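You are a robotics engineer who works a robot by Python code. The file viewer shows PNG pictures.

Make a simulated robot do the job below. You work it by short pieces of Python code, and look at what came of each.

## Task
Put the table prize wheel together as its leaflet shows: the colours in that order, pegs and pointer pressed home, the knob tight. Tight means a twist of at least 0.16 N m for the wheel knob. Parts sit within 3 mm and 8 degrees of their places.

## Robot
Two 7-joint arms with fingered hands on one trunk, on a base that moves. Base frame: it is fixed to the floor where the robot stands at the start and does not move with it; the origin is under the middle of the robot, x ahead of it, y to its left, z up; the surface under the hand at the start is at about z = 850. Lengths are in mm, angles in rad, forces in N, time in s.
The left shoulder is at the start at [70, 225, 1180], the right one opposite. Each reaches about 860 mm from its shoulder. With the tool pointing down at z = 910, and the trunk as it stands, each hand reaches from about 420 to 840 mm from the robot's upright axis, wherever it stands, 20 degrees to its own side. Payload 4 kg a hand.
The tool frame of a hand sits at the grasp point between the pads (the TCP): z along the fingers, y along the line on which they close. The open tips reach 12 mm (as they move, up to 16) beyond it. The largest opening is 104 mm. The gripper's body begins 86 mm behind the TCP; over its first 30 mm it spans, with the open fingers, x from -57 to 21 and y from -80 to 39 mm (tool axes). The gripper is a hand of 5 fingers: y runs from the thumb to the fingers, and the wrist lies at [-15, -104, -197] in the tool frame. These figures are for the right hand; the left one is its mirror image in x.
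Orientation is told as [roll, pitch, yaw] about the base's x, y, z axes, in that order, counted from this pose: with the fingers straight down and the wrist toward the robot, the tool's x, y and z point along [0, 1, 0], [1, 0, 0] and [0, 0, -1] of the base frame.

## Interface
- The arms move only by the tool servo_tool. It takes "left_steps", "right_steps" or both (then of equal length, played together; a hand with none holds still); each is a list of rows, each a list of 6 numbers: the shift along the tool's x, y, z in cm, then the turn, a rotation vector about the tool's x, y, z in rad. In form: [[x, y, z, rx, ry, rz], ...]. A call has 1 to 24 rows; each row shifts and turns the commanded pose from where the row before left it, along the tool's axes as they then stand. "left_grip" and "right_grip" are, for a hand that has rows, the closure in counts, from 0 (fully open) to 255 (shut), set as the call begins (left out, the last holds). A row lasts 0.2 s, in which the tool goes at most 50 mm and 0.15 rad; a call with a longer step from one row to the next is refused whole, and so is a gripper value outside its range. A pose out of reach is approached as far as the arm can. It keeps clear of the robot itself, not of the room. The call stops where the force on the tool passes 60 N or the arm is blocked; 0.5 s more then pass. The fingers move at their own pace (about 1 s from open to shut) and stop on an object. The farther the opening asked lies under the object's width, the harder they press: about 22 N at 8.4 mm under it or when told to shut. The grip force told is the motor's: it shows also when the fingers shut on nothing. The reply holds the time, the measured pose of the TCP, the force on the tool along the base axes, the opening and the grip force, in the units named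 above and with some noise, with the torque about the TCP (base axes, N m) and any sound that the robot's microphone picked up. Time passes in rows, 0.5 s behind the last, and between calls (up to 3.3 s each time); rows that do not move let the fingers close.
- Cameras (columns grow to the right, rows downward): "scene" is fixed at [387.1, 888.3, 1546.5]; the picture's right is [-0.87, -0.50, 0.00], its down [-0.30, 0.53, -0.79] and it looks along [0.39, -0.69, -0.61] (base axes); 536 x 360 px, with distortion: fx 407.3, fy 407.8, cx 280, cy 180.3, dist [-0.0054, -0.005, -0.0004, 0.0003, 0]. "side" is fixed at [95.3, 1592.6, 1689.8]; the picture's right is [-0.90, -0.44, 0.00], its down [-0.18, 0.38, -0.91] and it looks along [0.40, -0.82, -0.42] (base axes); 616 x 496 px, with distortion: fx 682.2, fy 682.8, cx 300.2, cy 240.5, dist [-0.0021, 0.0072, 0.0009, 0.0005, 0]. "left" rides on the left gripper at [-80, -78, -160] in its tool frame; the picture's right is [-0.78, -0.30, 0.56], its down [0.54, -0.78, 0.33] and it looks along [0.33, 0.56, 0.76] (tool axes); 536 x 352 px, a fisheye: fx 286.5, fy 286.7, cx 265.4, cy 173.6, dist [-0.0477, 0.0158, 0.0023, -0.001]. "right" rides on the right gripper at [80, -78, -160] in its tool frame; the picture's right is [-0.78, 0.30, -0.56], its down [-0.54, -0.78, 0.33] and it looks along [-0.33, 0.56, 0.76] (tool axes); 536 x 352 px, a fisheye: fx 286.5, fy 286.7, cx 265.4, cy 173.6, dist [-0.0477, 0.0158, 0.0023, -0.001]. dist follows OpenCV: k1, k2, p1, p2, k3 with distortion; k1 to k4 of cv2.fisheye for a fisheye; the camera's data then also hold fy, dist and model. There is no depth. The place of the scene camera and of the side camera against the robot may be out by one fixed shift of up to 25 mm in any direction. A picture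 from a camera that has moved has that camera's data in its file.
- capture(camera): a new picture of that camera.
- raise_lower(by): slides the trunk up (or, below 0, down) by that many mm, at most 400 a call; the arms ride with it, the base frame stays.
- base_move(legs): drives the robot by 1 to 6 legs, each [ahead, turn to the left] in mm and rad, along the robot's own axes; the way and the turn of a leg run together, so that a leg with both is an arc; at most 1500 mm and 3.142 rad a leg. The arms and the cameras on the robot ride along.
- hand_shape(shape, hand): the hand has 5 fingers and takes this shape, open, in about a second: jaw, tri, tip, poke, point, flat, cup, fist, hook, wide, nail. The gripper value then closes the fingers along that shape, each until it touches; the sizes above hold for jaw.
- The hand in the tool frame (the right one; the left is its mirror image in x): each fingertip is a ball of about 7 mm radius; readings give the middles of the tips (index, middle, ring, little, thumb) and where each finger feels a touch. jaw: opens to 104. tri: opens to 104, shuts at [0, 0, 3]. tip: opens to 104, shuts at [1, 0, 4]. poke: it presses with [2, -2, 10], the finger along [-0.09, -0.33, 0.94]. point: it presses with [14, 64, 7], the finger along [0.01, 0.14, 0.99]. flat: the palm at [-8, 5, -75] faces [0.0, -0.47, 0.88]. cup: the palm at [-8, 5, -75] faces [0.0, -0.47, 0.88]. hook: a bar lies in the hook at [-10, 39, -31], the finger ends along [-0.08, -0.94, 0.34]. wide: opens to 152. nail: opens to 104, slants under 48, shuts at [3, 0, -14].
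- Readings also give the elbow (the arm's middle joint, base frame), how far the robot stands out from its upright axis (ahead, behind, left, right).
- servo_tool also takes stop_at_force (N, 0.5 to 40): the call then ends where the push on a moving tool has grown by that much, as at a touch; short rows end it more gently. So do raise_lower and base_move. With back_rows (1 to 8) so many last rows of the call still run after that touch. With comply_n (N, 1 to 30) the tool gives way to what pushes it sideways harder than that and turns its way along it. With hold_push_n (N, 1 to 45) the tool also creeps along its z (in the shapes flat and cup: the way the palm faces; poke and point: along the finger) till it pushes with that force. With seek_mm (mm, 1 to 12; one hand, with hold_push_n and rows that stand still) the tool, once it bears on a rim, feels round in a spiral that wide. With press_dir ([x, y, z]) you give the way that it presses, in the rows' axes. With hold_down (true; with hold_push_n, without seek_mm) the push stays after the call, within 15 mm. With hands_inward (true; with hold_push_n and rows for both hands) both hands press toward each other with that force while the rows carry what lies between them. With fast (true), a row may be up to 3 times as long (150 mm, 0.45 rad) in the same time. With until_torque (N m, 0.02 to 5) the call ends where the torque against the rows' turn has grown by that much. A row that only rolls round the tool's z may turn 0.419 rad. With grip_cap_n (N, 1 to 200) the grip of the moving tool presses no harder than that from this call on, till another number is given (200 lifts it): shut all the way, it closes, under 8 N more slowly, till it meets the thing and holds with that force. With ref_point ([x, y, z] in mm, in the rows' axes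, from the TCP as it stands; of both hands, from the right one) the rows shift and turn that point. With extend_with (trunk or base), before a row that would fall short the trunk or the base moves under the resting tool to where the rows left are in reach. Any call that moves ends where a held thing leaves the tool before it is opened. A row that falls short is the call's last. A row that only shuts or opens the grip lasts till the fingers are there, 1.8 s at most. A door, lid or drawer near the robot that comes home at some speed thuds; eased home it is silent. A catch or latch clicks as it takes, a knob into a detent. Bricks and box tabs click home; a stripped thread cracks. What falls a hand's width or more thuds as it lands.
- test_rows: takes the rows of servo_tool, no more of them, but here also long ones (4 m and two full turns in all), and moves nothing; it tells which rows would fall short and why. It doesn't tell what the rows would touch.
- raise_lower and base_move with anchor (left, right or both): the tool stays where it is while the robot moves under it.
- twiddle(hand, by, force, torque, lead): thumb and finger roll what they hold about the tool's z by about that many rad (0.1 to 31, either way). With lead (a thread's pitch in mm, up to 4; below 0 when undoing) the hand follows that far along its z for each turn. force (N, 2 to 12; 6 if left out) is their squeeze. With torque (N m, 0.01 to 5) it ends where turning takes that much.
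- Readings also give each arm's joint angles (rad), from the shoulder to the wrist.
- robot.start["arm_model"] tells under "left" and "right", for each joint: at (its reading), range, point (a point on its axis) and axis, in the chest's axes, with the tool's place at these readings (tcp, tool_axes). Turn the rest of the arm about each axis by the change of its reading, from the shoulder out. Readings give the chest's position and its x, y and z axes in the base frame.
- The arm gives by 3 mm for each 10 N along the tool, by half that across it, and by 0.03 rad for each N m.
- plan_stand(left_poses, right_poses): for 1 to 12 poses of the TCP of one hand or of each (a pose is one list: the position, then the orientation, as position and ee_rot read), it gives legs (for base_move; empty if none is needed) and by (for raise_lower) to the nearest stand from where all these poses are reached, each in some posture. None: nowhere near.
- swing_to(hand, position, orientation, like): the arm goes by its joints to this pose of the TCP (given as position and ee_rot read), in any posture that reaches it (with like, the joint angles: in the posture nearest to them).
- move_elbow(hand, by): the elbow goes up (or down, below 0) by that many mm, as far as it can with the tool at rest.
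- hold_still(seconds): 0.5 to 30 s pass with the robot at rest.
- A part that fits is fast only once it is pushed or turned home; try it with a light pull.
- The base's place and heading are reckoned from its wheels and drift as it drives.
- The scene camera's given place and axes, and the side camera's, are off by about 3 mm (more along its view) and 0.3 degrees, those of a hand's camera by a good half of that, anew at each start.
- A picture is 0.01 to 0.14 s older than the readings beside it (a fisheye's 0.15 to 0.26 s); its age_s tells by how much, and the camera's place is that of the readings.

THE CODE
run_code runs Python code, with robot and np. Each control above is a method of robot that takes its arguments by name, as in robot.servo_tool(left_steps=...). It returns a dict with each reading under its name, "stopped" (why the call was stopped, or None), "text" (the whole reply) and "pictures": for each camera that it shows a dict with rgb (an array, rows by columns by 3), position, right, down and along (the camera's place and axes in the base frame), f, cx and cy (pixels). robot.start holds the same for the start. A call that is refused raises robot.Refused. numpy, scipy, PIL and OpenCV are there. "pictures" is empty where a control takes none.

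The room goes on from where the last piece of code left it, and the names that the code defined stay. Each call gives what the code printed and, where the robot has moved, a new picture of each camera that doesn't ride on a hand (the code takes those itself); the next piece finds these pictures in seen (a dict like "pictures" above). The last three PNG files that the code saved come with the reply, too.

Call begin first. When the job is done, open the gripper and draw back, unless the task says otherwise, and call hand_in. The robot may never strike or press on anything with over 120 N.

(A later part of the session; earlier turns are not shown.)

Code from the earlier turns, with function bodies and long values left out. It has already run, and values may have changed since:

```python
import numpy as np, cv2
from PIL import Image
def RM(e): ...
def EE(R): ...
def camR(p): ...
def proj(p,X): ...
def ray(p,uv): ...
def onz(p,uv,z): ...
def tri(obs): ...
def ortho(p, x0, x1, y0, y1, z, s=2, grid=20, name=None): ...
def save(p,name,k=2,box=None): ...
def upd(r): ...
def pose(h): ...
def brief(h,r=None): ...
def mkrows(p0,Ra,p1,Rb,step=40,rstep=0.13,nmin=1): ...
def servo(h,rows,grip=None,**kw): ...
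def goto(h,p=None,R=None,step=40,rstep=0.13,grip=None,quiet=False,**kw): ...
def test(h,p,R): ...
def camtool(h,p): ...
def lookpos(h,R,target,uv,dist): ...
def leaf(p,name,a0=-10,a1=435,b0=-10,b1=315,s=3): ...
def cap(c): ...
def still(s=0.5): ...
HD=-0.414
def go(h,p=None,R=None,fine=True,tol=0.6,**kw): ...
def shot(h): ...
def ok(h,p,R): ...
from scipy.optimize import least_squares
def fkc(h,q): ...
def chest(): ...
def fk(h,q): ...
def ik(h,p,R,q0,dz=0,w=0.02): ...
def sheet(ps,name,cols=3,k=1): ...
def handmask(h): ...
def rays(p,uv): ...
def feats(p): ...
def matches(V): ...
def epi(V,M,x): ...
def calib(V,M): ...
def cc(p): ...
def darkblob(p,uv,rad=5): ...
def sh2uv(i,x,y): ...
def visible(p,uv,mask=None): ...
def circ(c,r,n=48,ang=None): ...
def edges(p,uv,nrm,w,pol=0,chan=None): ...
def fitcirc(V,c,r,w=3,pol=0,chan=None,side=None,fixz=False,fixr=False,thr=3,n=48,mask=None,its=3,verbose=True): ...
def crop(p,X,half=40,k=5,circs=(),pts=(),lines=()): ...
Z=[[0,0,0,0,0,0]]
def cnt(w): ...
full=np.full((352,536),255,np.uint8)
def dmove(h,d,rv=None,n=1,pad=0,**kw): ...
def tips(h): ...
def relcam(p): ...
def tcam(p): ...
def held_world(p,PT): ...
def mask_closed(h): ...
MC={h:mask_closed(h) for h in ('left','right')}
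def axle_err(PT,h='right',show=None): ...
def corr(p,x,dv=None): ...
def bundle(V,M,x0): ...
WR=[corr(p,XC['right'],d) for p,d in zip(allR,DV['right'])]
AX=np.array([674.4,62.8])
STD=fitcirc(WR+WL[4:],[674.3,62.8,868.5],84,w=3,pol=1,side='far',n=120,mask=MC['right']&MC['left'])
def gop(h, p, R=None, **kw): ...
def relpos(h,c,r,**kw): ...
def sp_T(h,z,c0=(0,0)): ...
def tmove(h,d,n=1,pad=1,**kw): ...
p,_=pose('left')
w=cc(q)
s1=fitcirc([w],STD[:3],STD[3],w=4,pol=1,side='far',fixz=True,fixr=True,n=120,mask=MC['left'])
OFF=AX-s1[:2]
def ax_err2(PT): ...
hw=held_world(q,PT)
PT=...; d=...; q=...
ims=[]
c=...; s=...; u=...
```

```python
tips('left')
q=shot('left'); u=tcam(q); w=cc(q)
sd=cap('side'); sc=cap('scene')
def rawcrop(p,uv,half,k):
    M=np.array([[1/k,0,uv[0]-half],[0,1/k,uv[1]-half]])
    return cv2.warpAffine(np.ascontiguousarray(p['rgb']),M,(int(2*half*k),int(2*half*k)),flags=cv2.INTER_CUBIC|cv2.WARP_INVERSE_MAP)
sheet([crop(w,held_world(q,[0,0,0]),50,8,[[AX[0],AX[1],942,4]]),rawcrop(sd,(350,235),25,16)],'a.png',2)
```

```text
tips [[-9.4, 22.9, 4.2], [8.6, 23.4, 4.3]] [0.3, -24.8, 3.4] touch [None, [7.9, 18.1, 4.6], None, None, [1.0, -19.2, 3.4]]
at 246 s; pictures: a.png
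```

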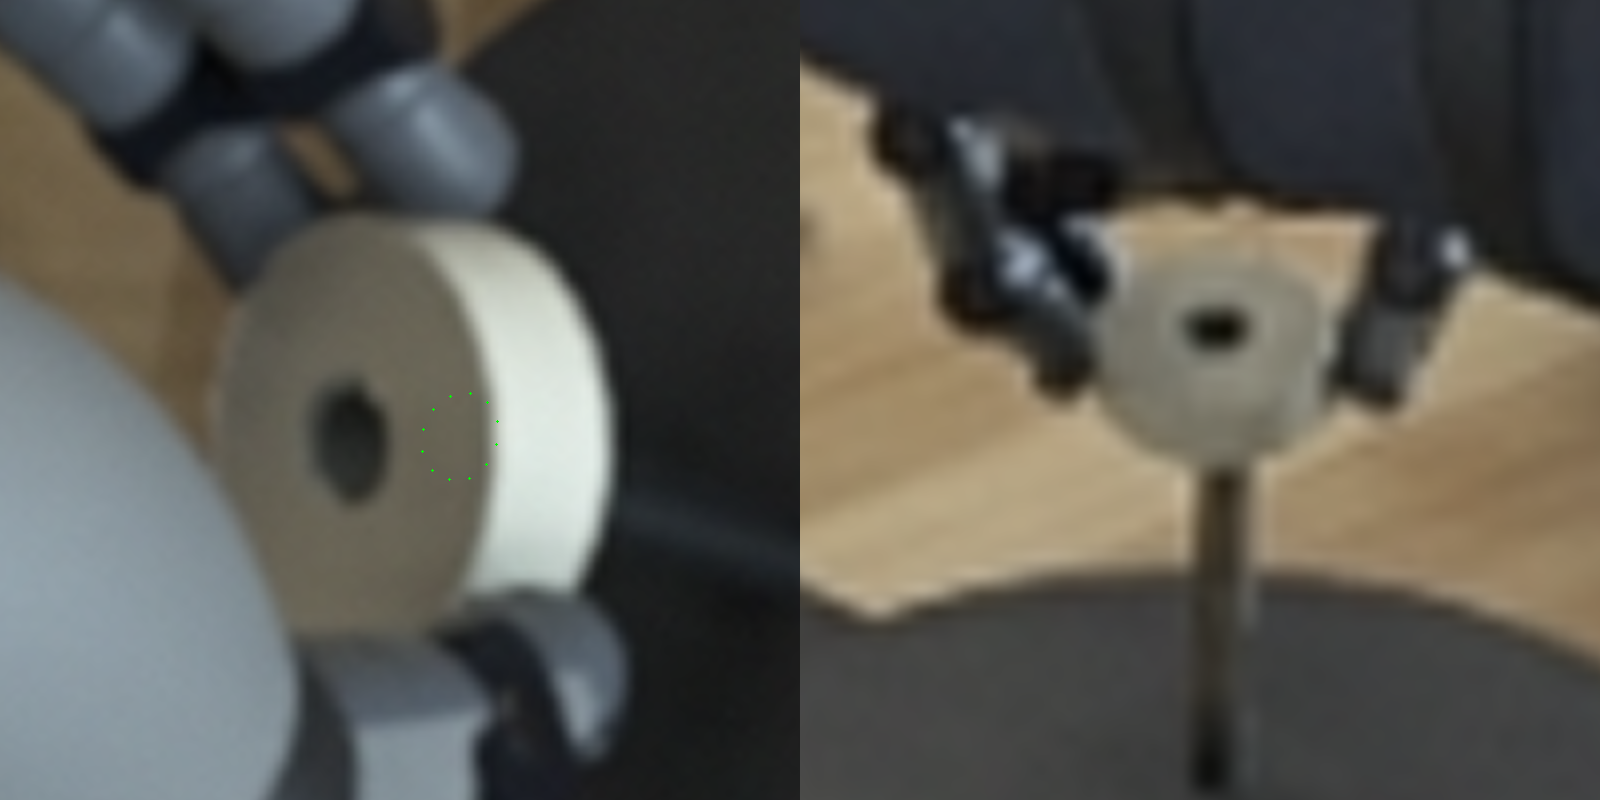

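```python
o=proj(w,held_world(q,[0,0,0]))-50
top=np.array([(497,440),(470,310),(422,242),(480,560),(218,420),(240,305),(300,240),(360,216)])/8+o
bot=np.array([(612,440),(592,325),(540,245),(597,550)])/8+o
hole=np.array([348,438])/8+o
def ring(c,nv,r,n=360):
    a=np.linspace(0,2*np.pi,n); e1=np.cross([0,1,0],nv); e1/=np.linalg.norm(e1); e2=np.cross(nv,e1)
    return c+r*(np.cos(a)[:,None]*e1+np.sin(a)[:,None]*e2)
def dist2(uv,P): return np.min(np.linalg.norm(uv[:,None]-P[None],axis=2),axis=1)
def f(x):
    nv=np.array([x[3],x[4],1]); nv/=np.linalg.norm(nv); c=x[:3]
    return np.r_[dist2(top,proj(u,ring(c+nv*(x[5]-0.7),nv,19.7,1500))),dist2(bot,proj(u,ring(c+nv*0.7,nv,20,1500))),(proj(u,c+nv*(x[5]-1))-hole)*0.5,(x[5]-11)/1.5,(c[0]+0.7)/1.0]
for z0 in (-12,-8):
    s_=least_squares(f,[0,1,z0,0,0.3,11]); x=s_.x; print(x.round(2),s_.cost,np.degrees(np.arctan(x[3:5])), held_world(q,x[:3]))
s1=fitcirc([w],STD[:3],STD[3],w=4,pol=1,side='far',fixz=True,fixr=True,n=120,mask=MC['left']); print(s1[:2]+OFF)
```

```text
[ -0.87   1.32 -11.5   -0.03   0.38  13.4 ] 2.1099264048891087 [-1.46284093 20.99026242] [674.09859353  62.6282258  941.98083204]
[ -0.87   1.33 -11.51  -0.03   0.38  13.39] 2.110364988500765 [-1.44134764 20.97053479] [674.09775387  62.6363487  941.97276106]
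[672.13  61.89 868.44  83.74] n 41 views 1 med 0.16
[673.52134528  63.31392445]
at 246 s; pictures: none, as the robot has not moved
```

```python
ims=[];ims2=[]
for dz,dy in [(-2,-0.8),(-2,-1.5),(-2,-1.0)]:
    r=dmove('left',[0,dy,dz],n=3,pad=1); still(); brief('left'); tips('left')
    q=shot('left'); w=cc(q); ims.append(crop(w,held_world(q,[0,0,0]),50,5,[[AX[0],AX[1],942,4]])); ims2.append(rawcrop(cap('side'),(350,238),25,10))
sheet(ims+ims2,'a.png',3)
```

```text
left t 246.9 p [674.4, 61.1, 953.2] e [-0.003, -0.001, 0.13] F [-0.5, 0.6, -0.2] T [0.03, -0.01, -0.01] w 31.7 g 1.3 stop None
tips [[-9.4, 22.9, 4.2], [8.6, 23.4, 4.3]] [0.3, -24.8, 3.4] touch [None, [8.2, 18.1, 4.4], None, None, [2.7, -19.6, 4.0]]
left t 248.4 p [674.6, 57.4, 949.7] e [-0.003, -0.001, 0.13] F [0.2, 0.0, -0.2] T [0.01, -0.01, -0.02] w 31.7 g 0.9 stop None
tips [[-9.4, 22.9, 4.2], [8.6, 23.4, 4.3]] [0.3, -24.8, 3.4] touch [None, [8.1, 18.1, 3.5], None, None, [1.7, -18.6, 3.1]]
left t 250.0 p [674.8, 57.5, 948.9] e [-0.003, -0.001, 0.13] F [0.0, -0.6, -0.7] T [0.0, 0.0, 0.02] w 31.7 g 0.5 stop None
tips [[-9.4, 22.9, 4.2], [8.6, 23.4, 4.3]] [0.3, -24.8, 3.4] touch [None, [8.0, 17.3, 4.6], None, None, [2.4, -18.7, 2.9]]
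at 250 s; pictures: scene, side, a.png
```

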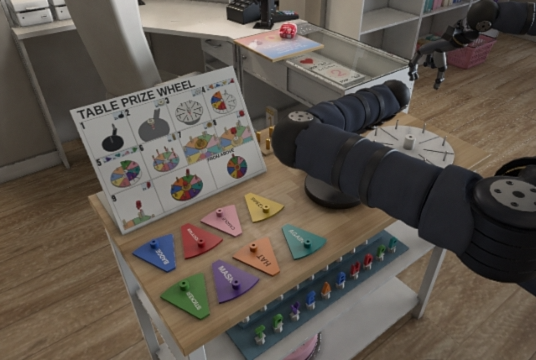

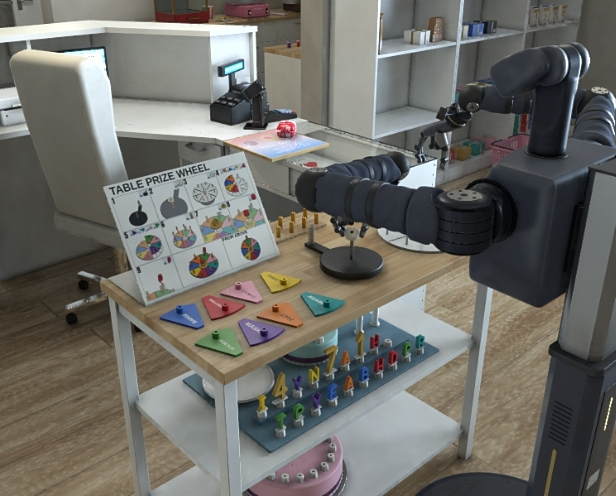

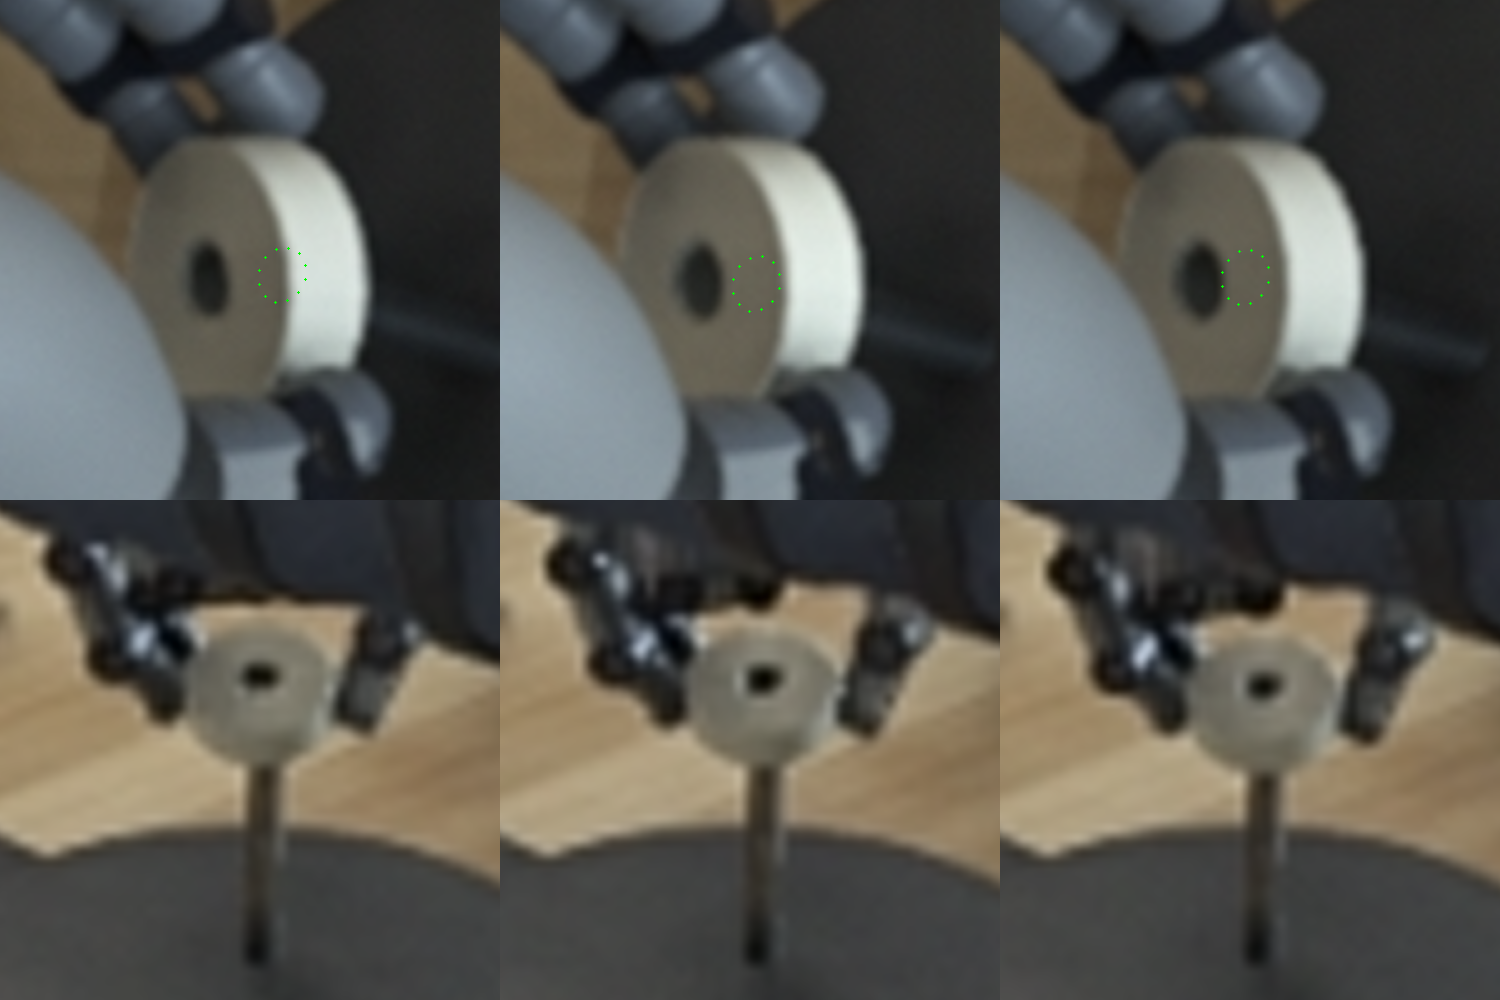

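```python
q=shot('left'); u=tcam(q); w=cc(q)
def fitspacer(u,x0,th=12.5,show=None):
    x=np.array(x0,float)
    def pts(x):
        nv=np.array([x[3],x[4],1]); nv/=np.linalg.norm(nv); c=x[:3]
        return ring(c+nv*(th-0.7),nv,19.7,61)[:-1],ring(c+nv*0.7,nv,20,61)[:-1],c,nv
    for it in range(4):
        T,B,c,nv=pts(x); D=[]
        for k,P in enumerate((T,B)):
            uv=proj(u,P); tg=np.roll(uv,-1,0)-np.roll(uv,1,0); nn=np.stack([tg[:,1],-tg[:,0]],1); nn/=np.linalg.norm(nn,axis=1)[:,None]; nn*=np.sign(((uv-uv.mean(0))*nn).sum(1))[:,None]
            m=(nn[:,0]>0.45)&(nn[:,1]<0.4) if k==1 else ((nn[:,0]>0.5)&(nn[:,1]<0.45))|((nn[:,1]<-0.15)&(nn[:,0]<0))
            e,st=edges(u,uv[m],nn[m],4 if it==0 else 2); g=st>2; idx=np.where(m)[0][g]; D.append((k,idx,e[g],nn[m][g]))
        def f(x):
            P=pts(x); return np.r_[np.concatenate([((proj(u,P[k][i])-e)*n).sum(1) for k,i,e,n in D]),(x[0]+0.7)/2]
        x=least_squares(f,x,loss='soft_l1',f_scale=0.3).x
    T,B,c,nv=pts(x)
    if show: Image.fromarray(crop(u,[0,0,0],50,8,pts=list(T[::2])+list(B[::2])+[c,c+nv*th])).save(show)
    return x,c,nv
x,c,nv=fitspacer(u,[-0.87,1.3,-11.5,-0.03,0.42],show='a.png'); print(x,np.degrees(np.arctan(x[3:5])),held_world(q,c),held_world(q,c+nv*12.5))
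```

```text
[-7.24262407 -1.34789758  2.33739128  0.01033286  0.40061293] [ 0.59200795 21.83167738] [668.16116575  55.03129735 950.94513019] [667.67665488  59.67507111 962.54041433]
at 250 s; pictures: a.png
```

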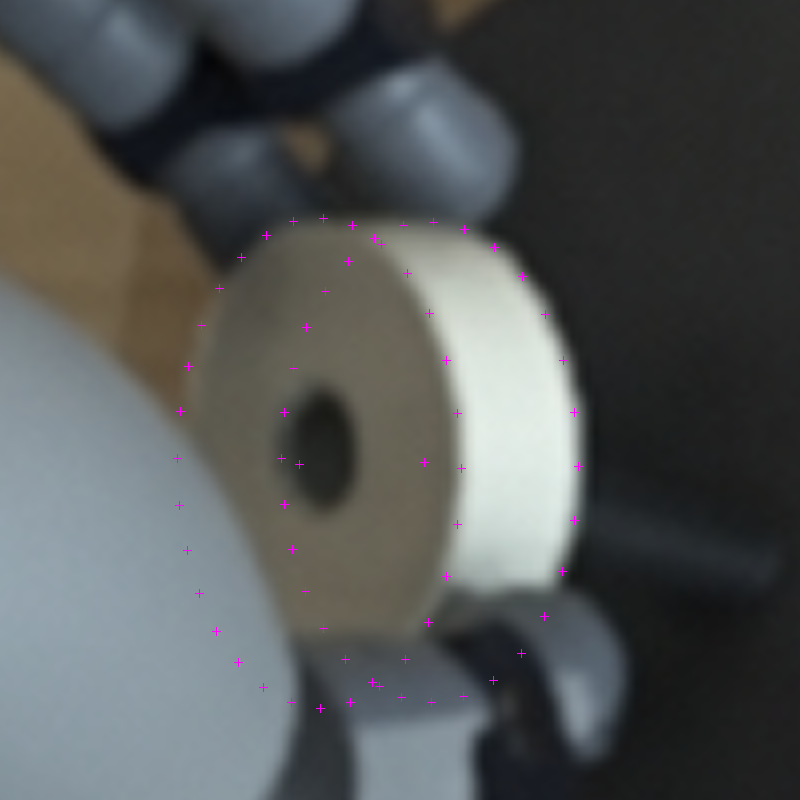

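```python
ims=[];ims2=[]
for dz,dy in [(-2.5,0.5),(-2.5,0.5),(-3,0.5)]:
    r=dmove('left',[0,dy,dz],n=3,pad=1); still(); brief('left'); tips('left')
    q=shot('left'); w=cc(q); ims.append(crop(w,held_world(q,[0,0,0]),50,5,[[AX[0],AX[1],942,4]])); ims2.append(rawcrop(cap('side'),(350,238),25,10))
sheet(ims+ims2,'a.png',3)
```

```text
left t 251.4 p [674.8, 58.4, 946.2] e [-0.003, -0.001, 0.13] F [-0.7, -0.2, 0.0] T [0.01, -0.03, -0.01] w 30.6 g 0.7 stop None
tips [[-9.4, 22.9, 4.2], [8.6, 23.4, 4.3]] [0.3, -24.8, 3.4] touch [None, [8.3, 18.2, 3.4], None, None, [1.0, -19.4, 4.4]]
left t 252.8 p [675.3, 59.4, 943.4] e [-0.003, -0.001, 0.13] F [0.6, 0.0, -0.3] T [0.02, 0.01, 0.0] w 30.8 g 0.4 stop None
tips [[-9.4, 22.9, 4.2], [8.6, 23.4, 4.3]] [-1.6, -25.3, 2.9] touch [None, [7.9, 17.5, 4.0], None, None, [1.4, -19.2, 3.9]]
left t 254.6 p [675.4, 58.7, 941.0] e [-0.003, -0.001, 0.13] F [-0.2, -0.1, 0.4] T [-0.04, 0.02, 0.0] w 30.8 g 1.0 stop None
tips [[-9.4, 22.9, 4.2], [8.6, 23.4, 4.3]] [-0.3, -24.3, 3.3] touch [None, [7.9, 17.9, 4.2], None, None, [0.8, -17.5, 2.4]]
at 255 s; pictures: scene, side, a.png
```

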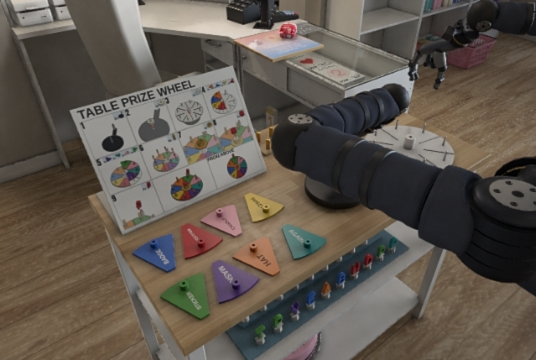

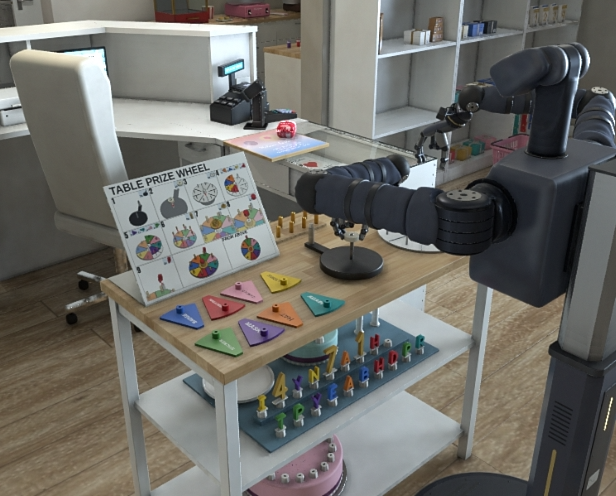

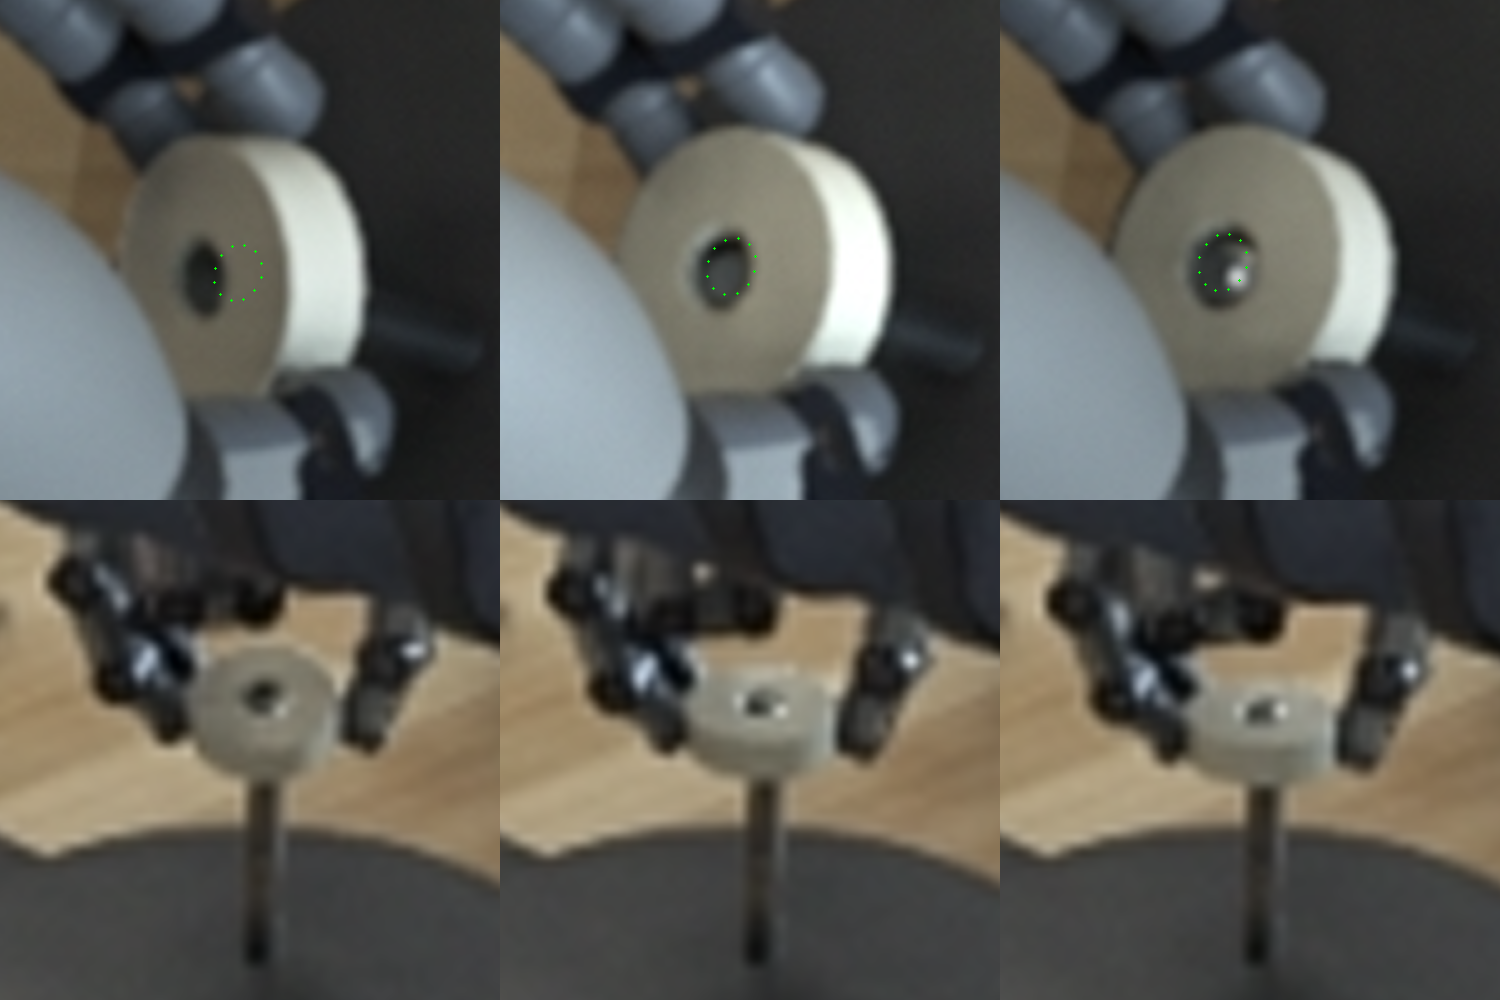

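```python
ims=[];ims2=[]
for dz in [-6,-8,-15]:
    r=dmove('left',[0,0,dz],n=5,stop_at_force=3); still(); brief('left'); tips('left')
    q=shot('left'); w=cc(q); ims.append(crop(w,held_world(q,[0,0,0]),50,5,[[AX[0],AX[1],942,4]])); ims2.append(rawcrop(cap('side'),(350,245),25,10))
    if r['stopped']: break
sheet(ims+ims2,'a.png',3)
```

```text
left t 256.5 p [673.5, 59.5, 934.9] e [-0.003, -0.001, 0.13] F [-0.9, 0.3, 0.4] T [-0.01, -0.01, 0.01] w 29.8 g 0.4 stop None
tips [[-8.5, 22.3, 3.9], [8.6, 23.4, 4.3]] [0.1, -24.8, 3.7] touch [None, [7.5, 18.0, 3.7], None, None, [0.6, -18.4, 3.5]]
left t 258.3 p [675.4, 60.3, 930.7] e [-0.003, -0.001, 0.13] F [0.1, 0.1, -0.8] T [0.0, 0.02, 0.04] w 31.0 g 0.2 stop None
tips [[-8.5, 22.3, 3.9], [8.6, 23.4, 4.3]] [0.3, -24.1, 3.0] touch [None, None, None, None, [0.8, -17.1, 1.7]]
at 258 s; pictures: scene, side, a.png
```

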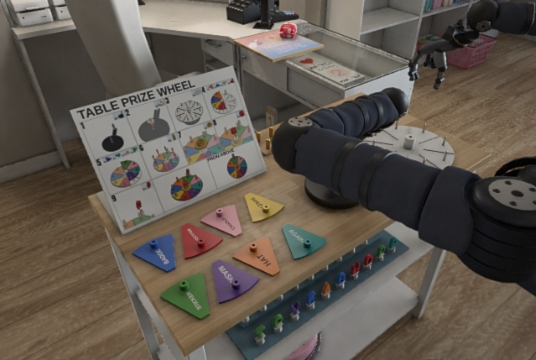

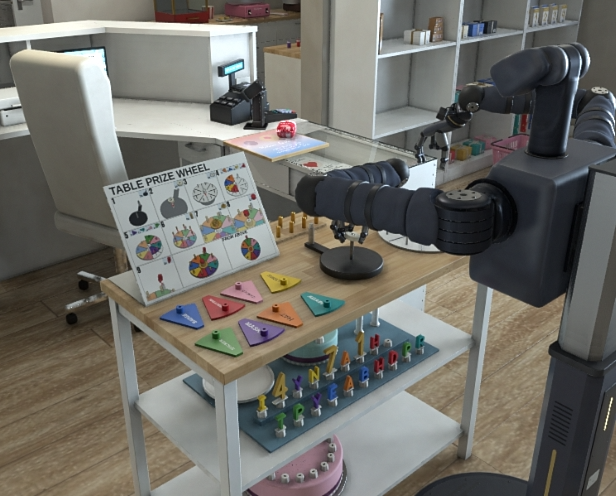

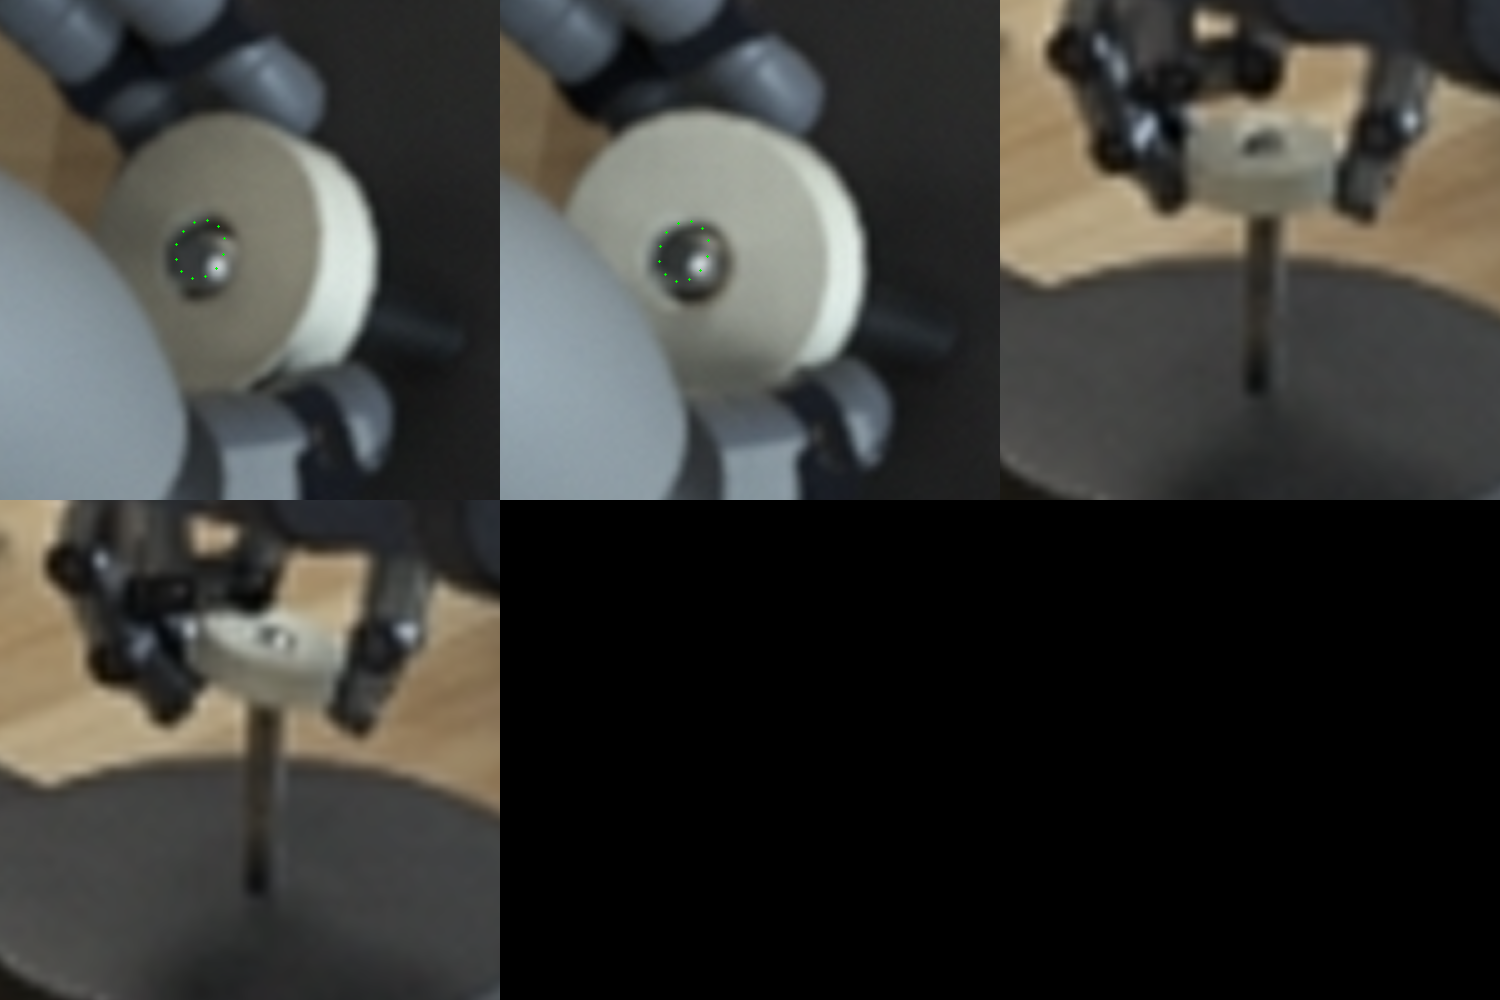

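```python
print(r['stopped'])
ims=[];ims2=[]
for w_ in [37,44,56]:
    r=servo('left',Z*3,cnt(w_)); still(); brief('left'); tips('left')
    q=shot('left'); w=cc(q); ims.append(crop(w,held_world(q,[0,0,0]),60,4,[[AX[0],AX[1],942,4]])); ims2.append(rawcrop(cap('side'),(350,245),24,10))
sheet(ims+ims2,'a.png',3)
```

```text
stopped in row 4 (left hand): the held thing left the tool; the commanded pose is now the measured one
left t 259.7 p [675.6, 60.4, 930.7] e [-0.003, -0.001, 0.13] F [-0.2, 0.5, 0.1] T [0.02, -0.05, 0.03] w 35.5 g 0.1 stop None
tips [[-9.1, 25.8, 3.6], [8.5, 26.1, 4.3]] [1.0, -26.1, 3.0] touch None
left t 261.2 p [675.7, 60.4, 930.7] e [-0.003, -0.001, 0.13] F [-0.4, -0.5, -0.7] T [-0.03, 0.01, 0.01] w 42.0 g 0.0 stop None
tips [[-9.0, 28.9, 4.0], [9.1, 29.1, 4.0]] [-0.5, -30.1, 2.2] touch None
left t 263.0 p [675.7, 60.4, 930.7] e [-0.003, -0.001, 0.13] F [-0.6, -0.2, -0.6] T [-0.04, -0.04, 0.01] w 54.0 g 0.0 stop None
tips [[-8.9, 35.4, 3.4], [9.2, 33.6, 4.1]] [-0.4, -36.0, 2.8] touch None
at 263 s; pictures: scene, side, a.png
```

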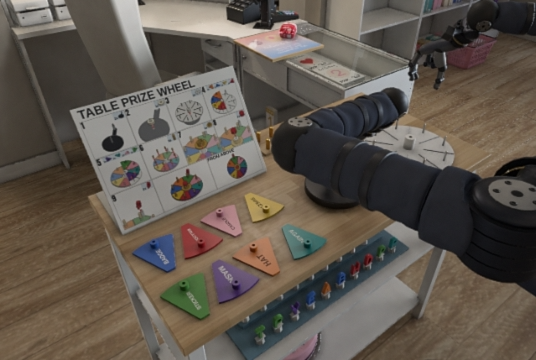

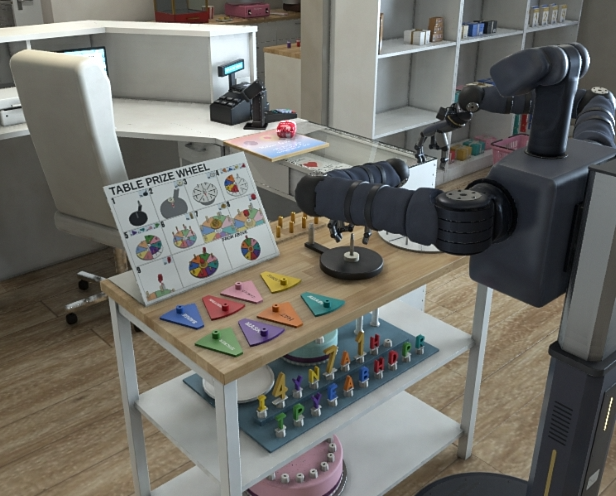

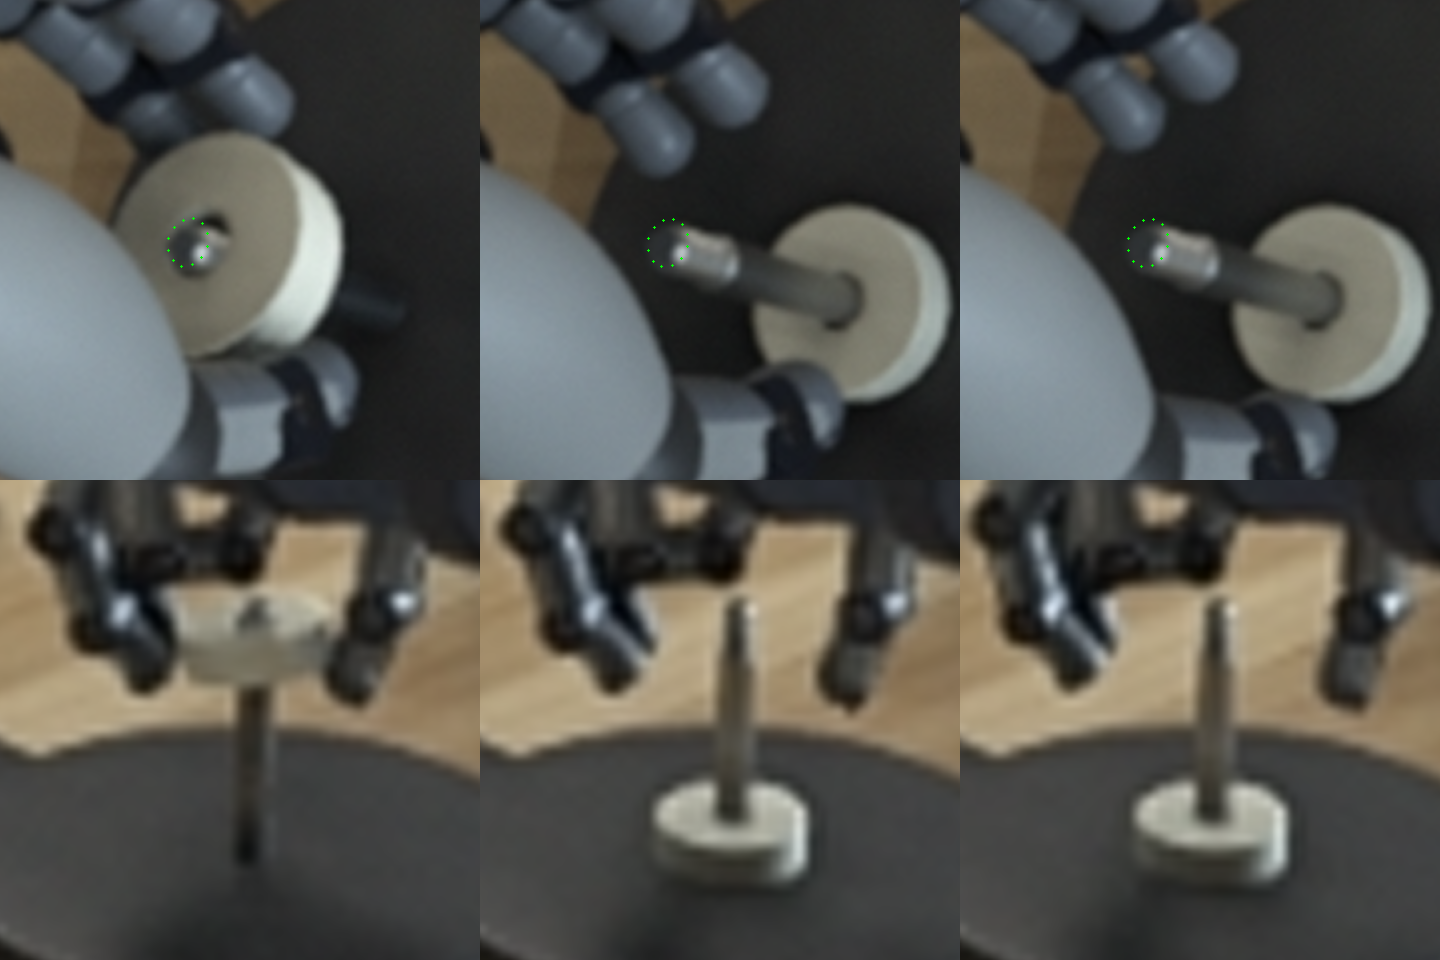

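```python
dmove('left',[0,0,70],n=4,pad=1,grip=cnt(70)); still()
q=shot('left'); w=cc(q); s=fitcirc([w],[AX[0],AX[1],883],20.3,w=4,pol=-1,side='far',fixz=True,mask=MC['left'])
gop('left',[740,400,1050],[0,0,HD])
ortho(WR[7],400,720,-390,-70,856.3,3,20,'a.png')
ortho(WR[3],400,720,-390,-70,856.3,3,20,'b.png');
```

```text
[673.46  64.03 883.    20.24] n 10 views 1 med 0.02
at 268 s; pictures: scene, side, a.png, b.png
```

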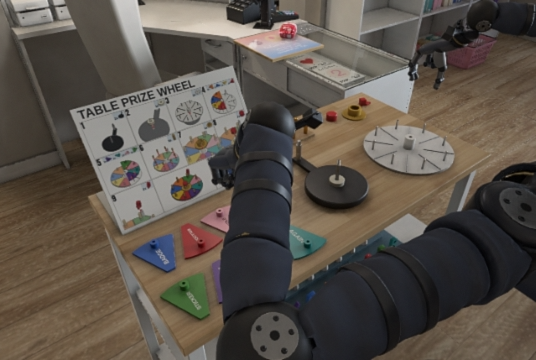

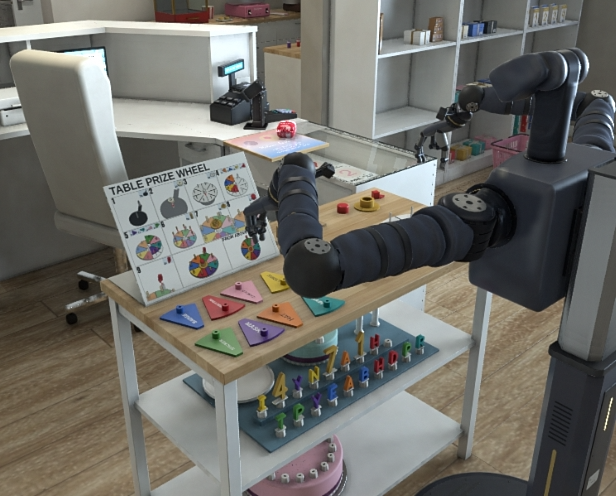

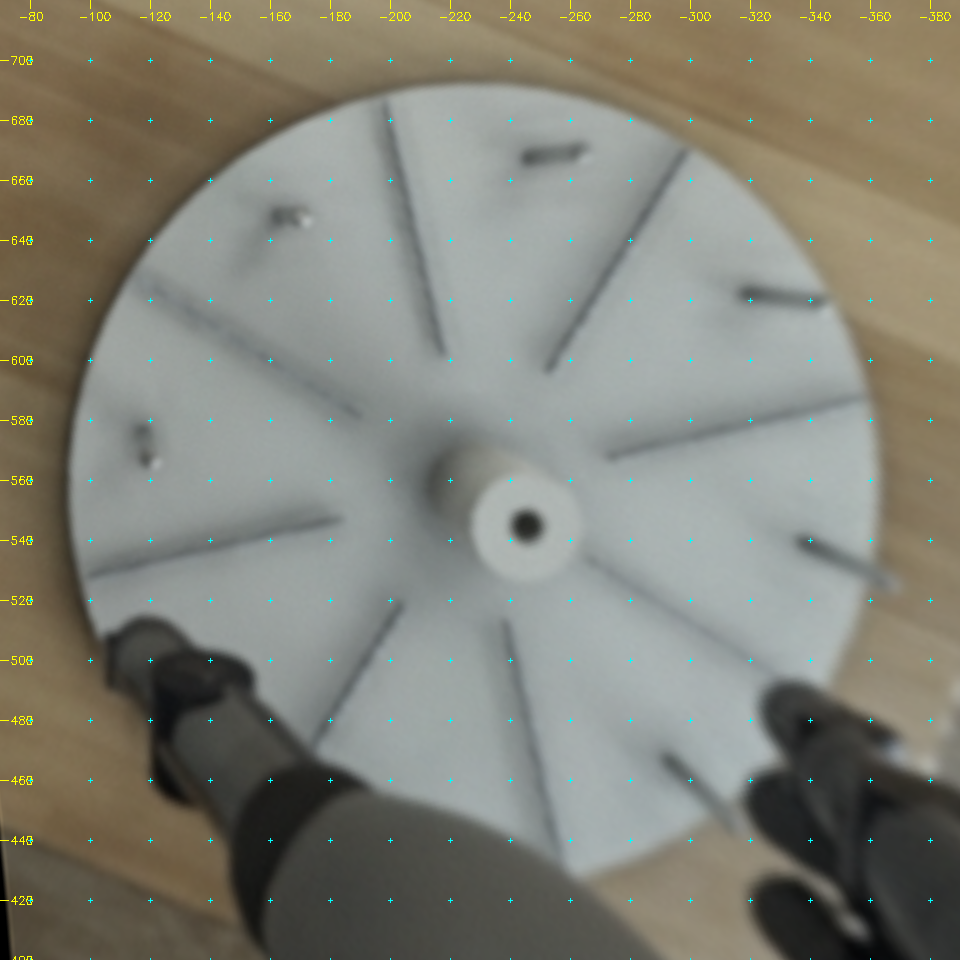

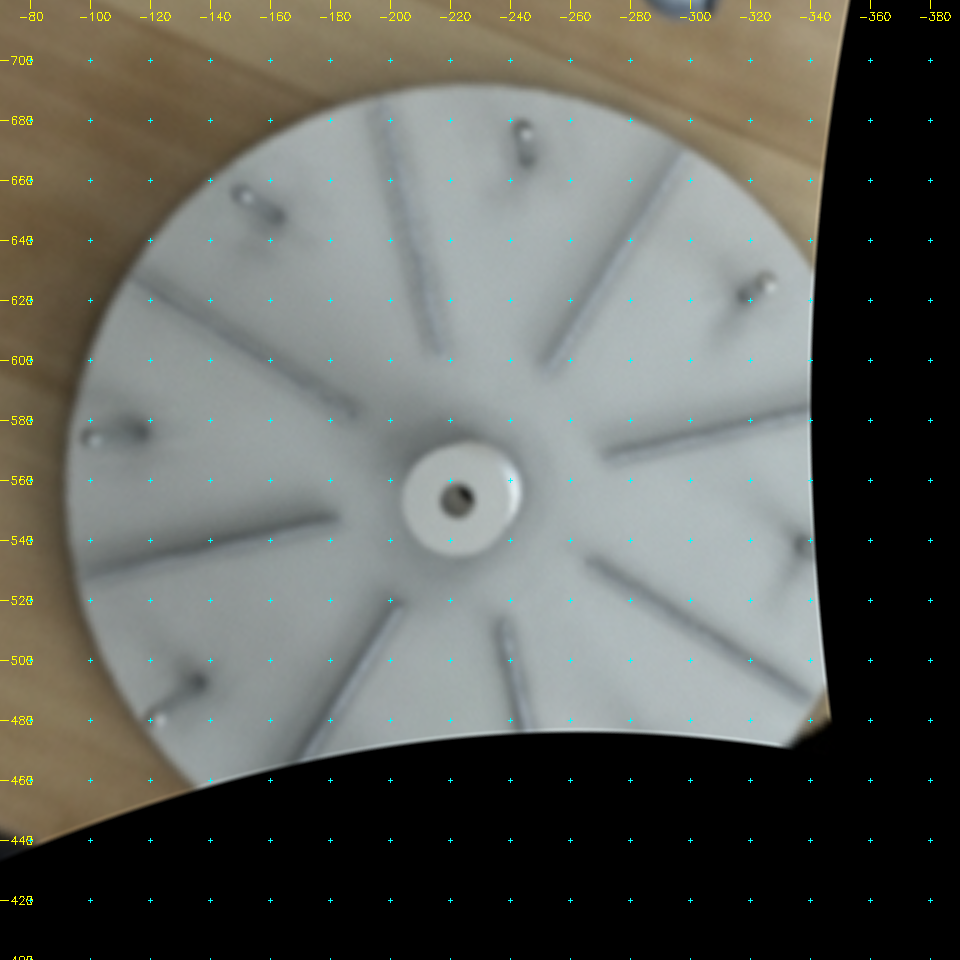

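```python
HB=np.array([557.2,-227.7,893.6,16])
YD=HD+0.35
gop('right',[HB[0],HB[1],960],[0,0,YD],grip=cnt(52))
gop('right',[HB[0],HB[1],912],[0,0,YD],step=20); brief('right')
def hub_T(h,z,c0=(0,0)):
    q=shot(h); u=tcam(q)
    uv=darkblob(u,proj(u,[c0[0],c0[1],z]),13); uv=darkblob(u,uv,11); c=onz(u,uv,z)
    s=fitcirc([u],c,5.3,w=3,pol=1,fixz=True,mask=full,verbose=False)
    return c,s,u
z=HB[2]-pose('right')[0][2]; c,s,u=hub_T('right',z); print(c,s); ims=[crop(u,[0,0,z],60,5,[s,[s[0],s[1],z,16]])]
tmove('right',[s[0],s[1],-32],n=8,pad=0,stop_at_force=4); still(); brief('right')
z=HB[2]-pose('right')[0][2]; c,s,u=hub_T('right',z); print(c,s); ims.append(crop(u,[0,0,z],60,5,[s,[s[0],s[1],z,16],[s[0],s[1],z-37.3,16]]))
sheet(ims,'a.png',2)
```

```text
right t 270.6 p [558.4, -226.8, 913.0] e [0.004, -0.005, -0.059] F [-0.3, -1.3, 0.3] T [0.0, 0.0, 0.02] w 51.2 g 0.0 stop None
[ -1.72953089  -1.94321697 -19.4       ] [ -1.49523737  -1.93803491 -19.4          4.74047263]
right t 273.1 p [557.3, -227.8, 880.5] e [0.004, -0.005, -0.06] F [-0.2, 0.7, 0.4] T [0.05, 0.0, -0.06] w 51.2 g 0.0 stop None
[ 0.02354632 -0.26146917 13.1       ] [ 0.25386123 -0.31913509 13.1         4.84311028]
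at 273 s; pictures: scene, side, a.png
```

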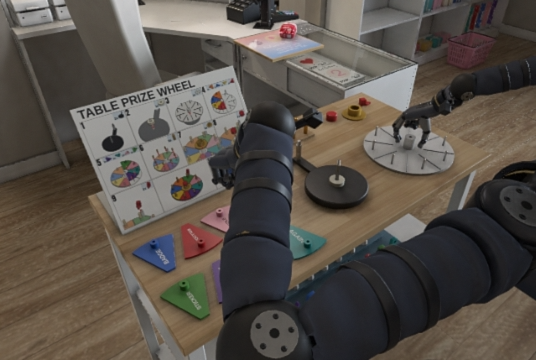

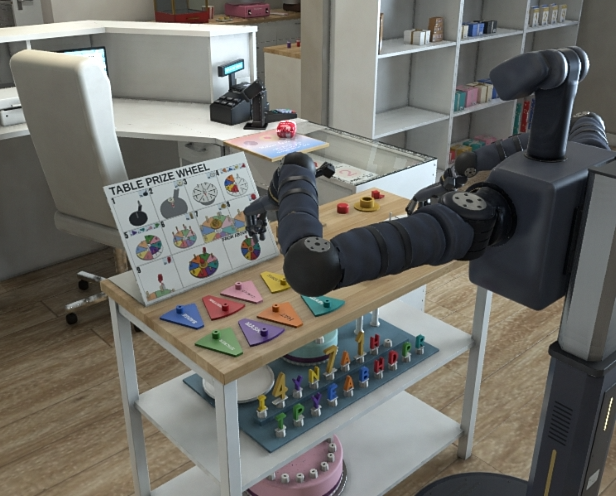

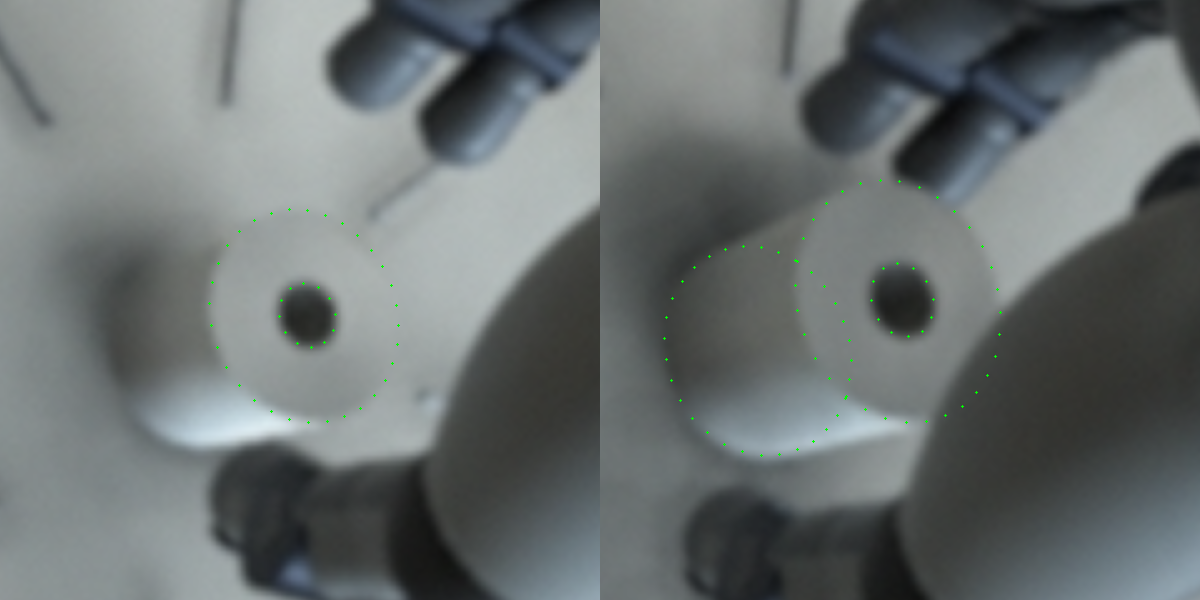

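```python
ims=[]
for w_,cp in [(36,5),(24,6),(18,12),(14,20)]:
    r=servo('right',Z*3,cnt(w_),grip_cap_n=cp); r=still(); brief('right'); tips('right')
    c,s,u=hub_T('right',z,s[:2]); print(s); ims.append(crop(u,[0,0,z],60,3,[s,[s[0],s[1],z,16]]))
    if abs(s[1])>3.5: break
dmove('right',[0,0,6],n=3,pad=1); r=still(1); brief('right'); print(r['right_mean force']); tips('right')
c,s,u=hub_T('right',z,s[:2]); print(s); ims.append(crop(u,[0,0,z],60,3,[s,[s[0],s[1],z,16]]))
sheet(ims,'a.png',5)
```

```text
right t 275.1 p [557.3, -227.8, 880.6] e [0.004, -0.005, -0.06] F [0.6, 0.9, 0.9] T [0.03, 0.02, 0.01] w 37.0 g 0.1 stop None
tips [[9.3, 25.3, 4.8], [-8.4, 24.6, 4.1]] [-0.1, -25.8, 3.7] touch None
[ 0.11763636 -0.24564196 13.1         4.8075261 ]
right t 277.1 p [557.2, -227.8, 880.6] e [0.002, -0.006, -0.06] F [-0.8, 0.0, -0.1] T [0.01, -0.01, 0.02] w 27.6 g 4.5 stop None
tips [[8.9, 20.5, 2.6], [-9.2, 19.0, 4.2]] [0.5, -21.1, 3.2] touch [[4.4, 14.7, 2.9], [-7.9, 13.8, 4.1], None, None, [-0.3, -14.6, 2.9]]
[ 0.16264623 -0.20744759 13.1         4.81213175]
right t 278.3 p [557.1, -227.6, 880.6] e [0.004, -0.006, -0.06] F [-1.3, 1.0, 0.0] T [-0.03, 0.0, 0.04] w 25.9 g 8.2 stop None
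tips [[7.8, 18.1, 3.3], [-9.2, 19.0, 4.2]] [0.2, -19.4, 2.6] touch [[5.4, 14.6, 2.7], [-8.0, 14.4, 3.9], None, None, [0.3, -15.8, 2.7]]
[ 0.38308044 -0.37522649 13.1         4.8446887 ]
right t 279.6 p [557.0, -227.6, 880.5] e [0.004, -0.006, -0.06] F [-1.2, 1.9, 0.1] T [-0.01, 0.01, 0.01] w 25.4 g 13.8 stop None
tips [[7.8, 18.0, 2.9], [-9.2, 19.0, 4.2]] [0.2, -19.4, 2.6] touch [[5.2, 14.6, 3.3], [-8.2, 13.8, 3.5], None, None, [0.1, -15.0, 3.4]]
[ 0.55507715 -0.43294892 13.1         4.85303086]
right t 281.9 p [557.7, -227.8, 884.9] e [0.003, -0.003, -0.06] F [0.1, -0.4, -4.2] T [0.0, -0.02, 0.04] w 22.0 g 20.0 stop None
[-0.15, 0.14, -4.1]
tips [[8.4, 17.4, 3.0], [-9.2, 19.0, 4.2]] [-0.8, -19.1, 2.4] touch [[6.5, 14.2, 4.1], [-8.2, 16.1, 3.8], None, None, [0.4, -13.9, 2.7]]
[ 1.00043763 -0.59739339 13.1         4.83311178]
at 282 s; pictures: scene, side, a.png
```

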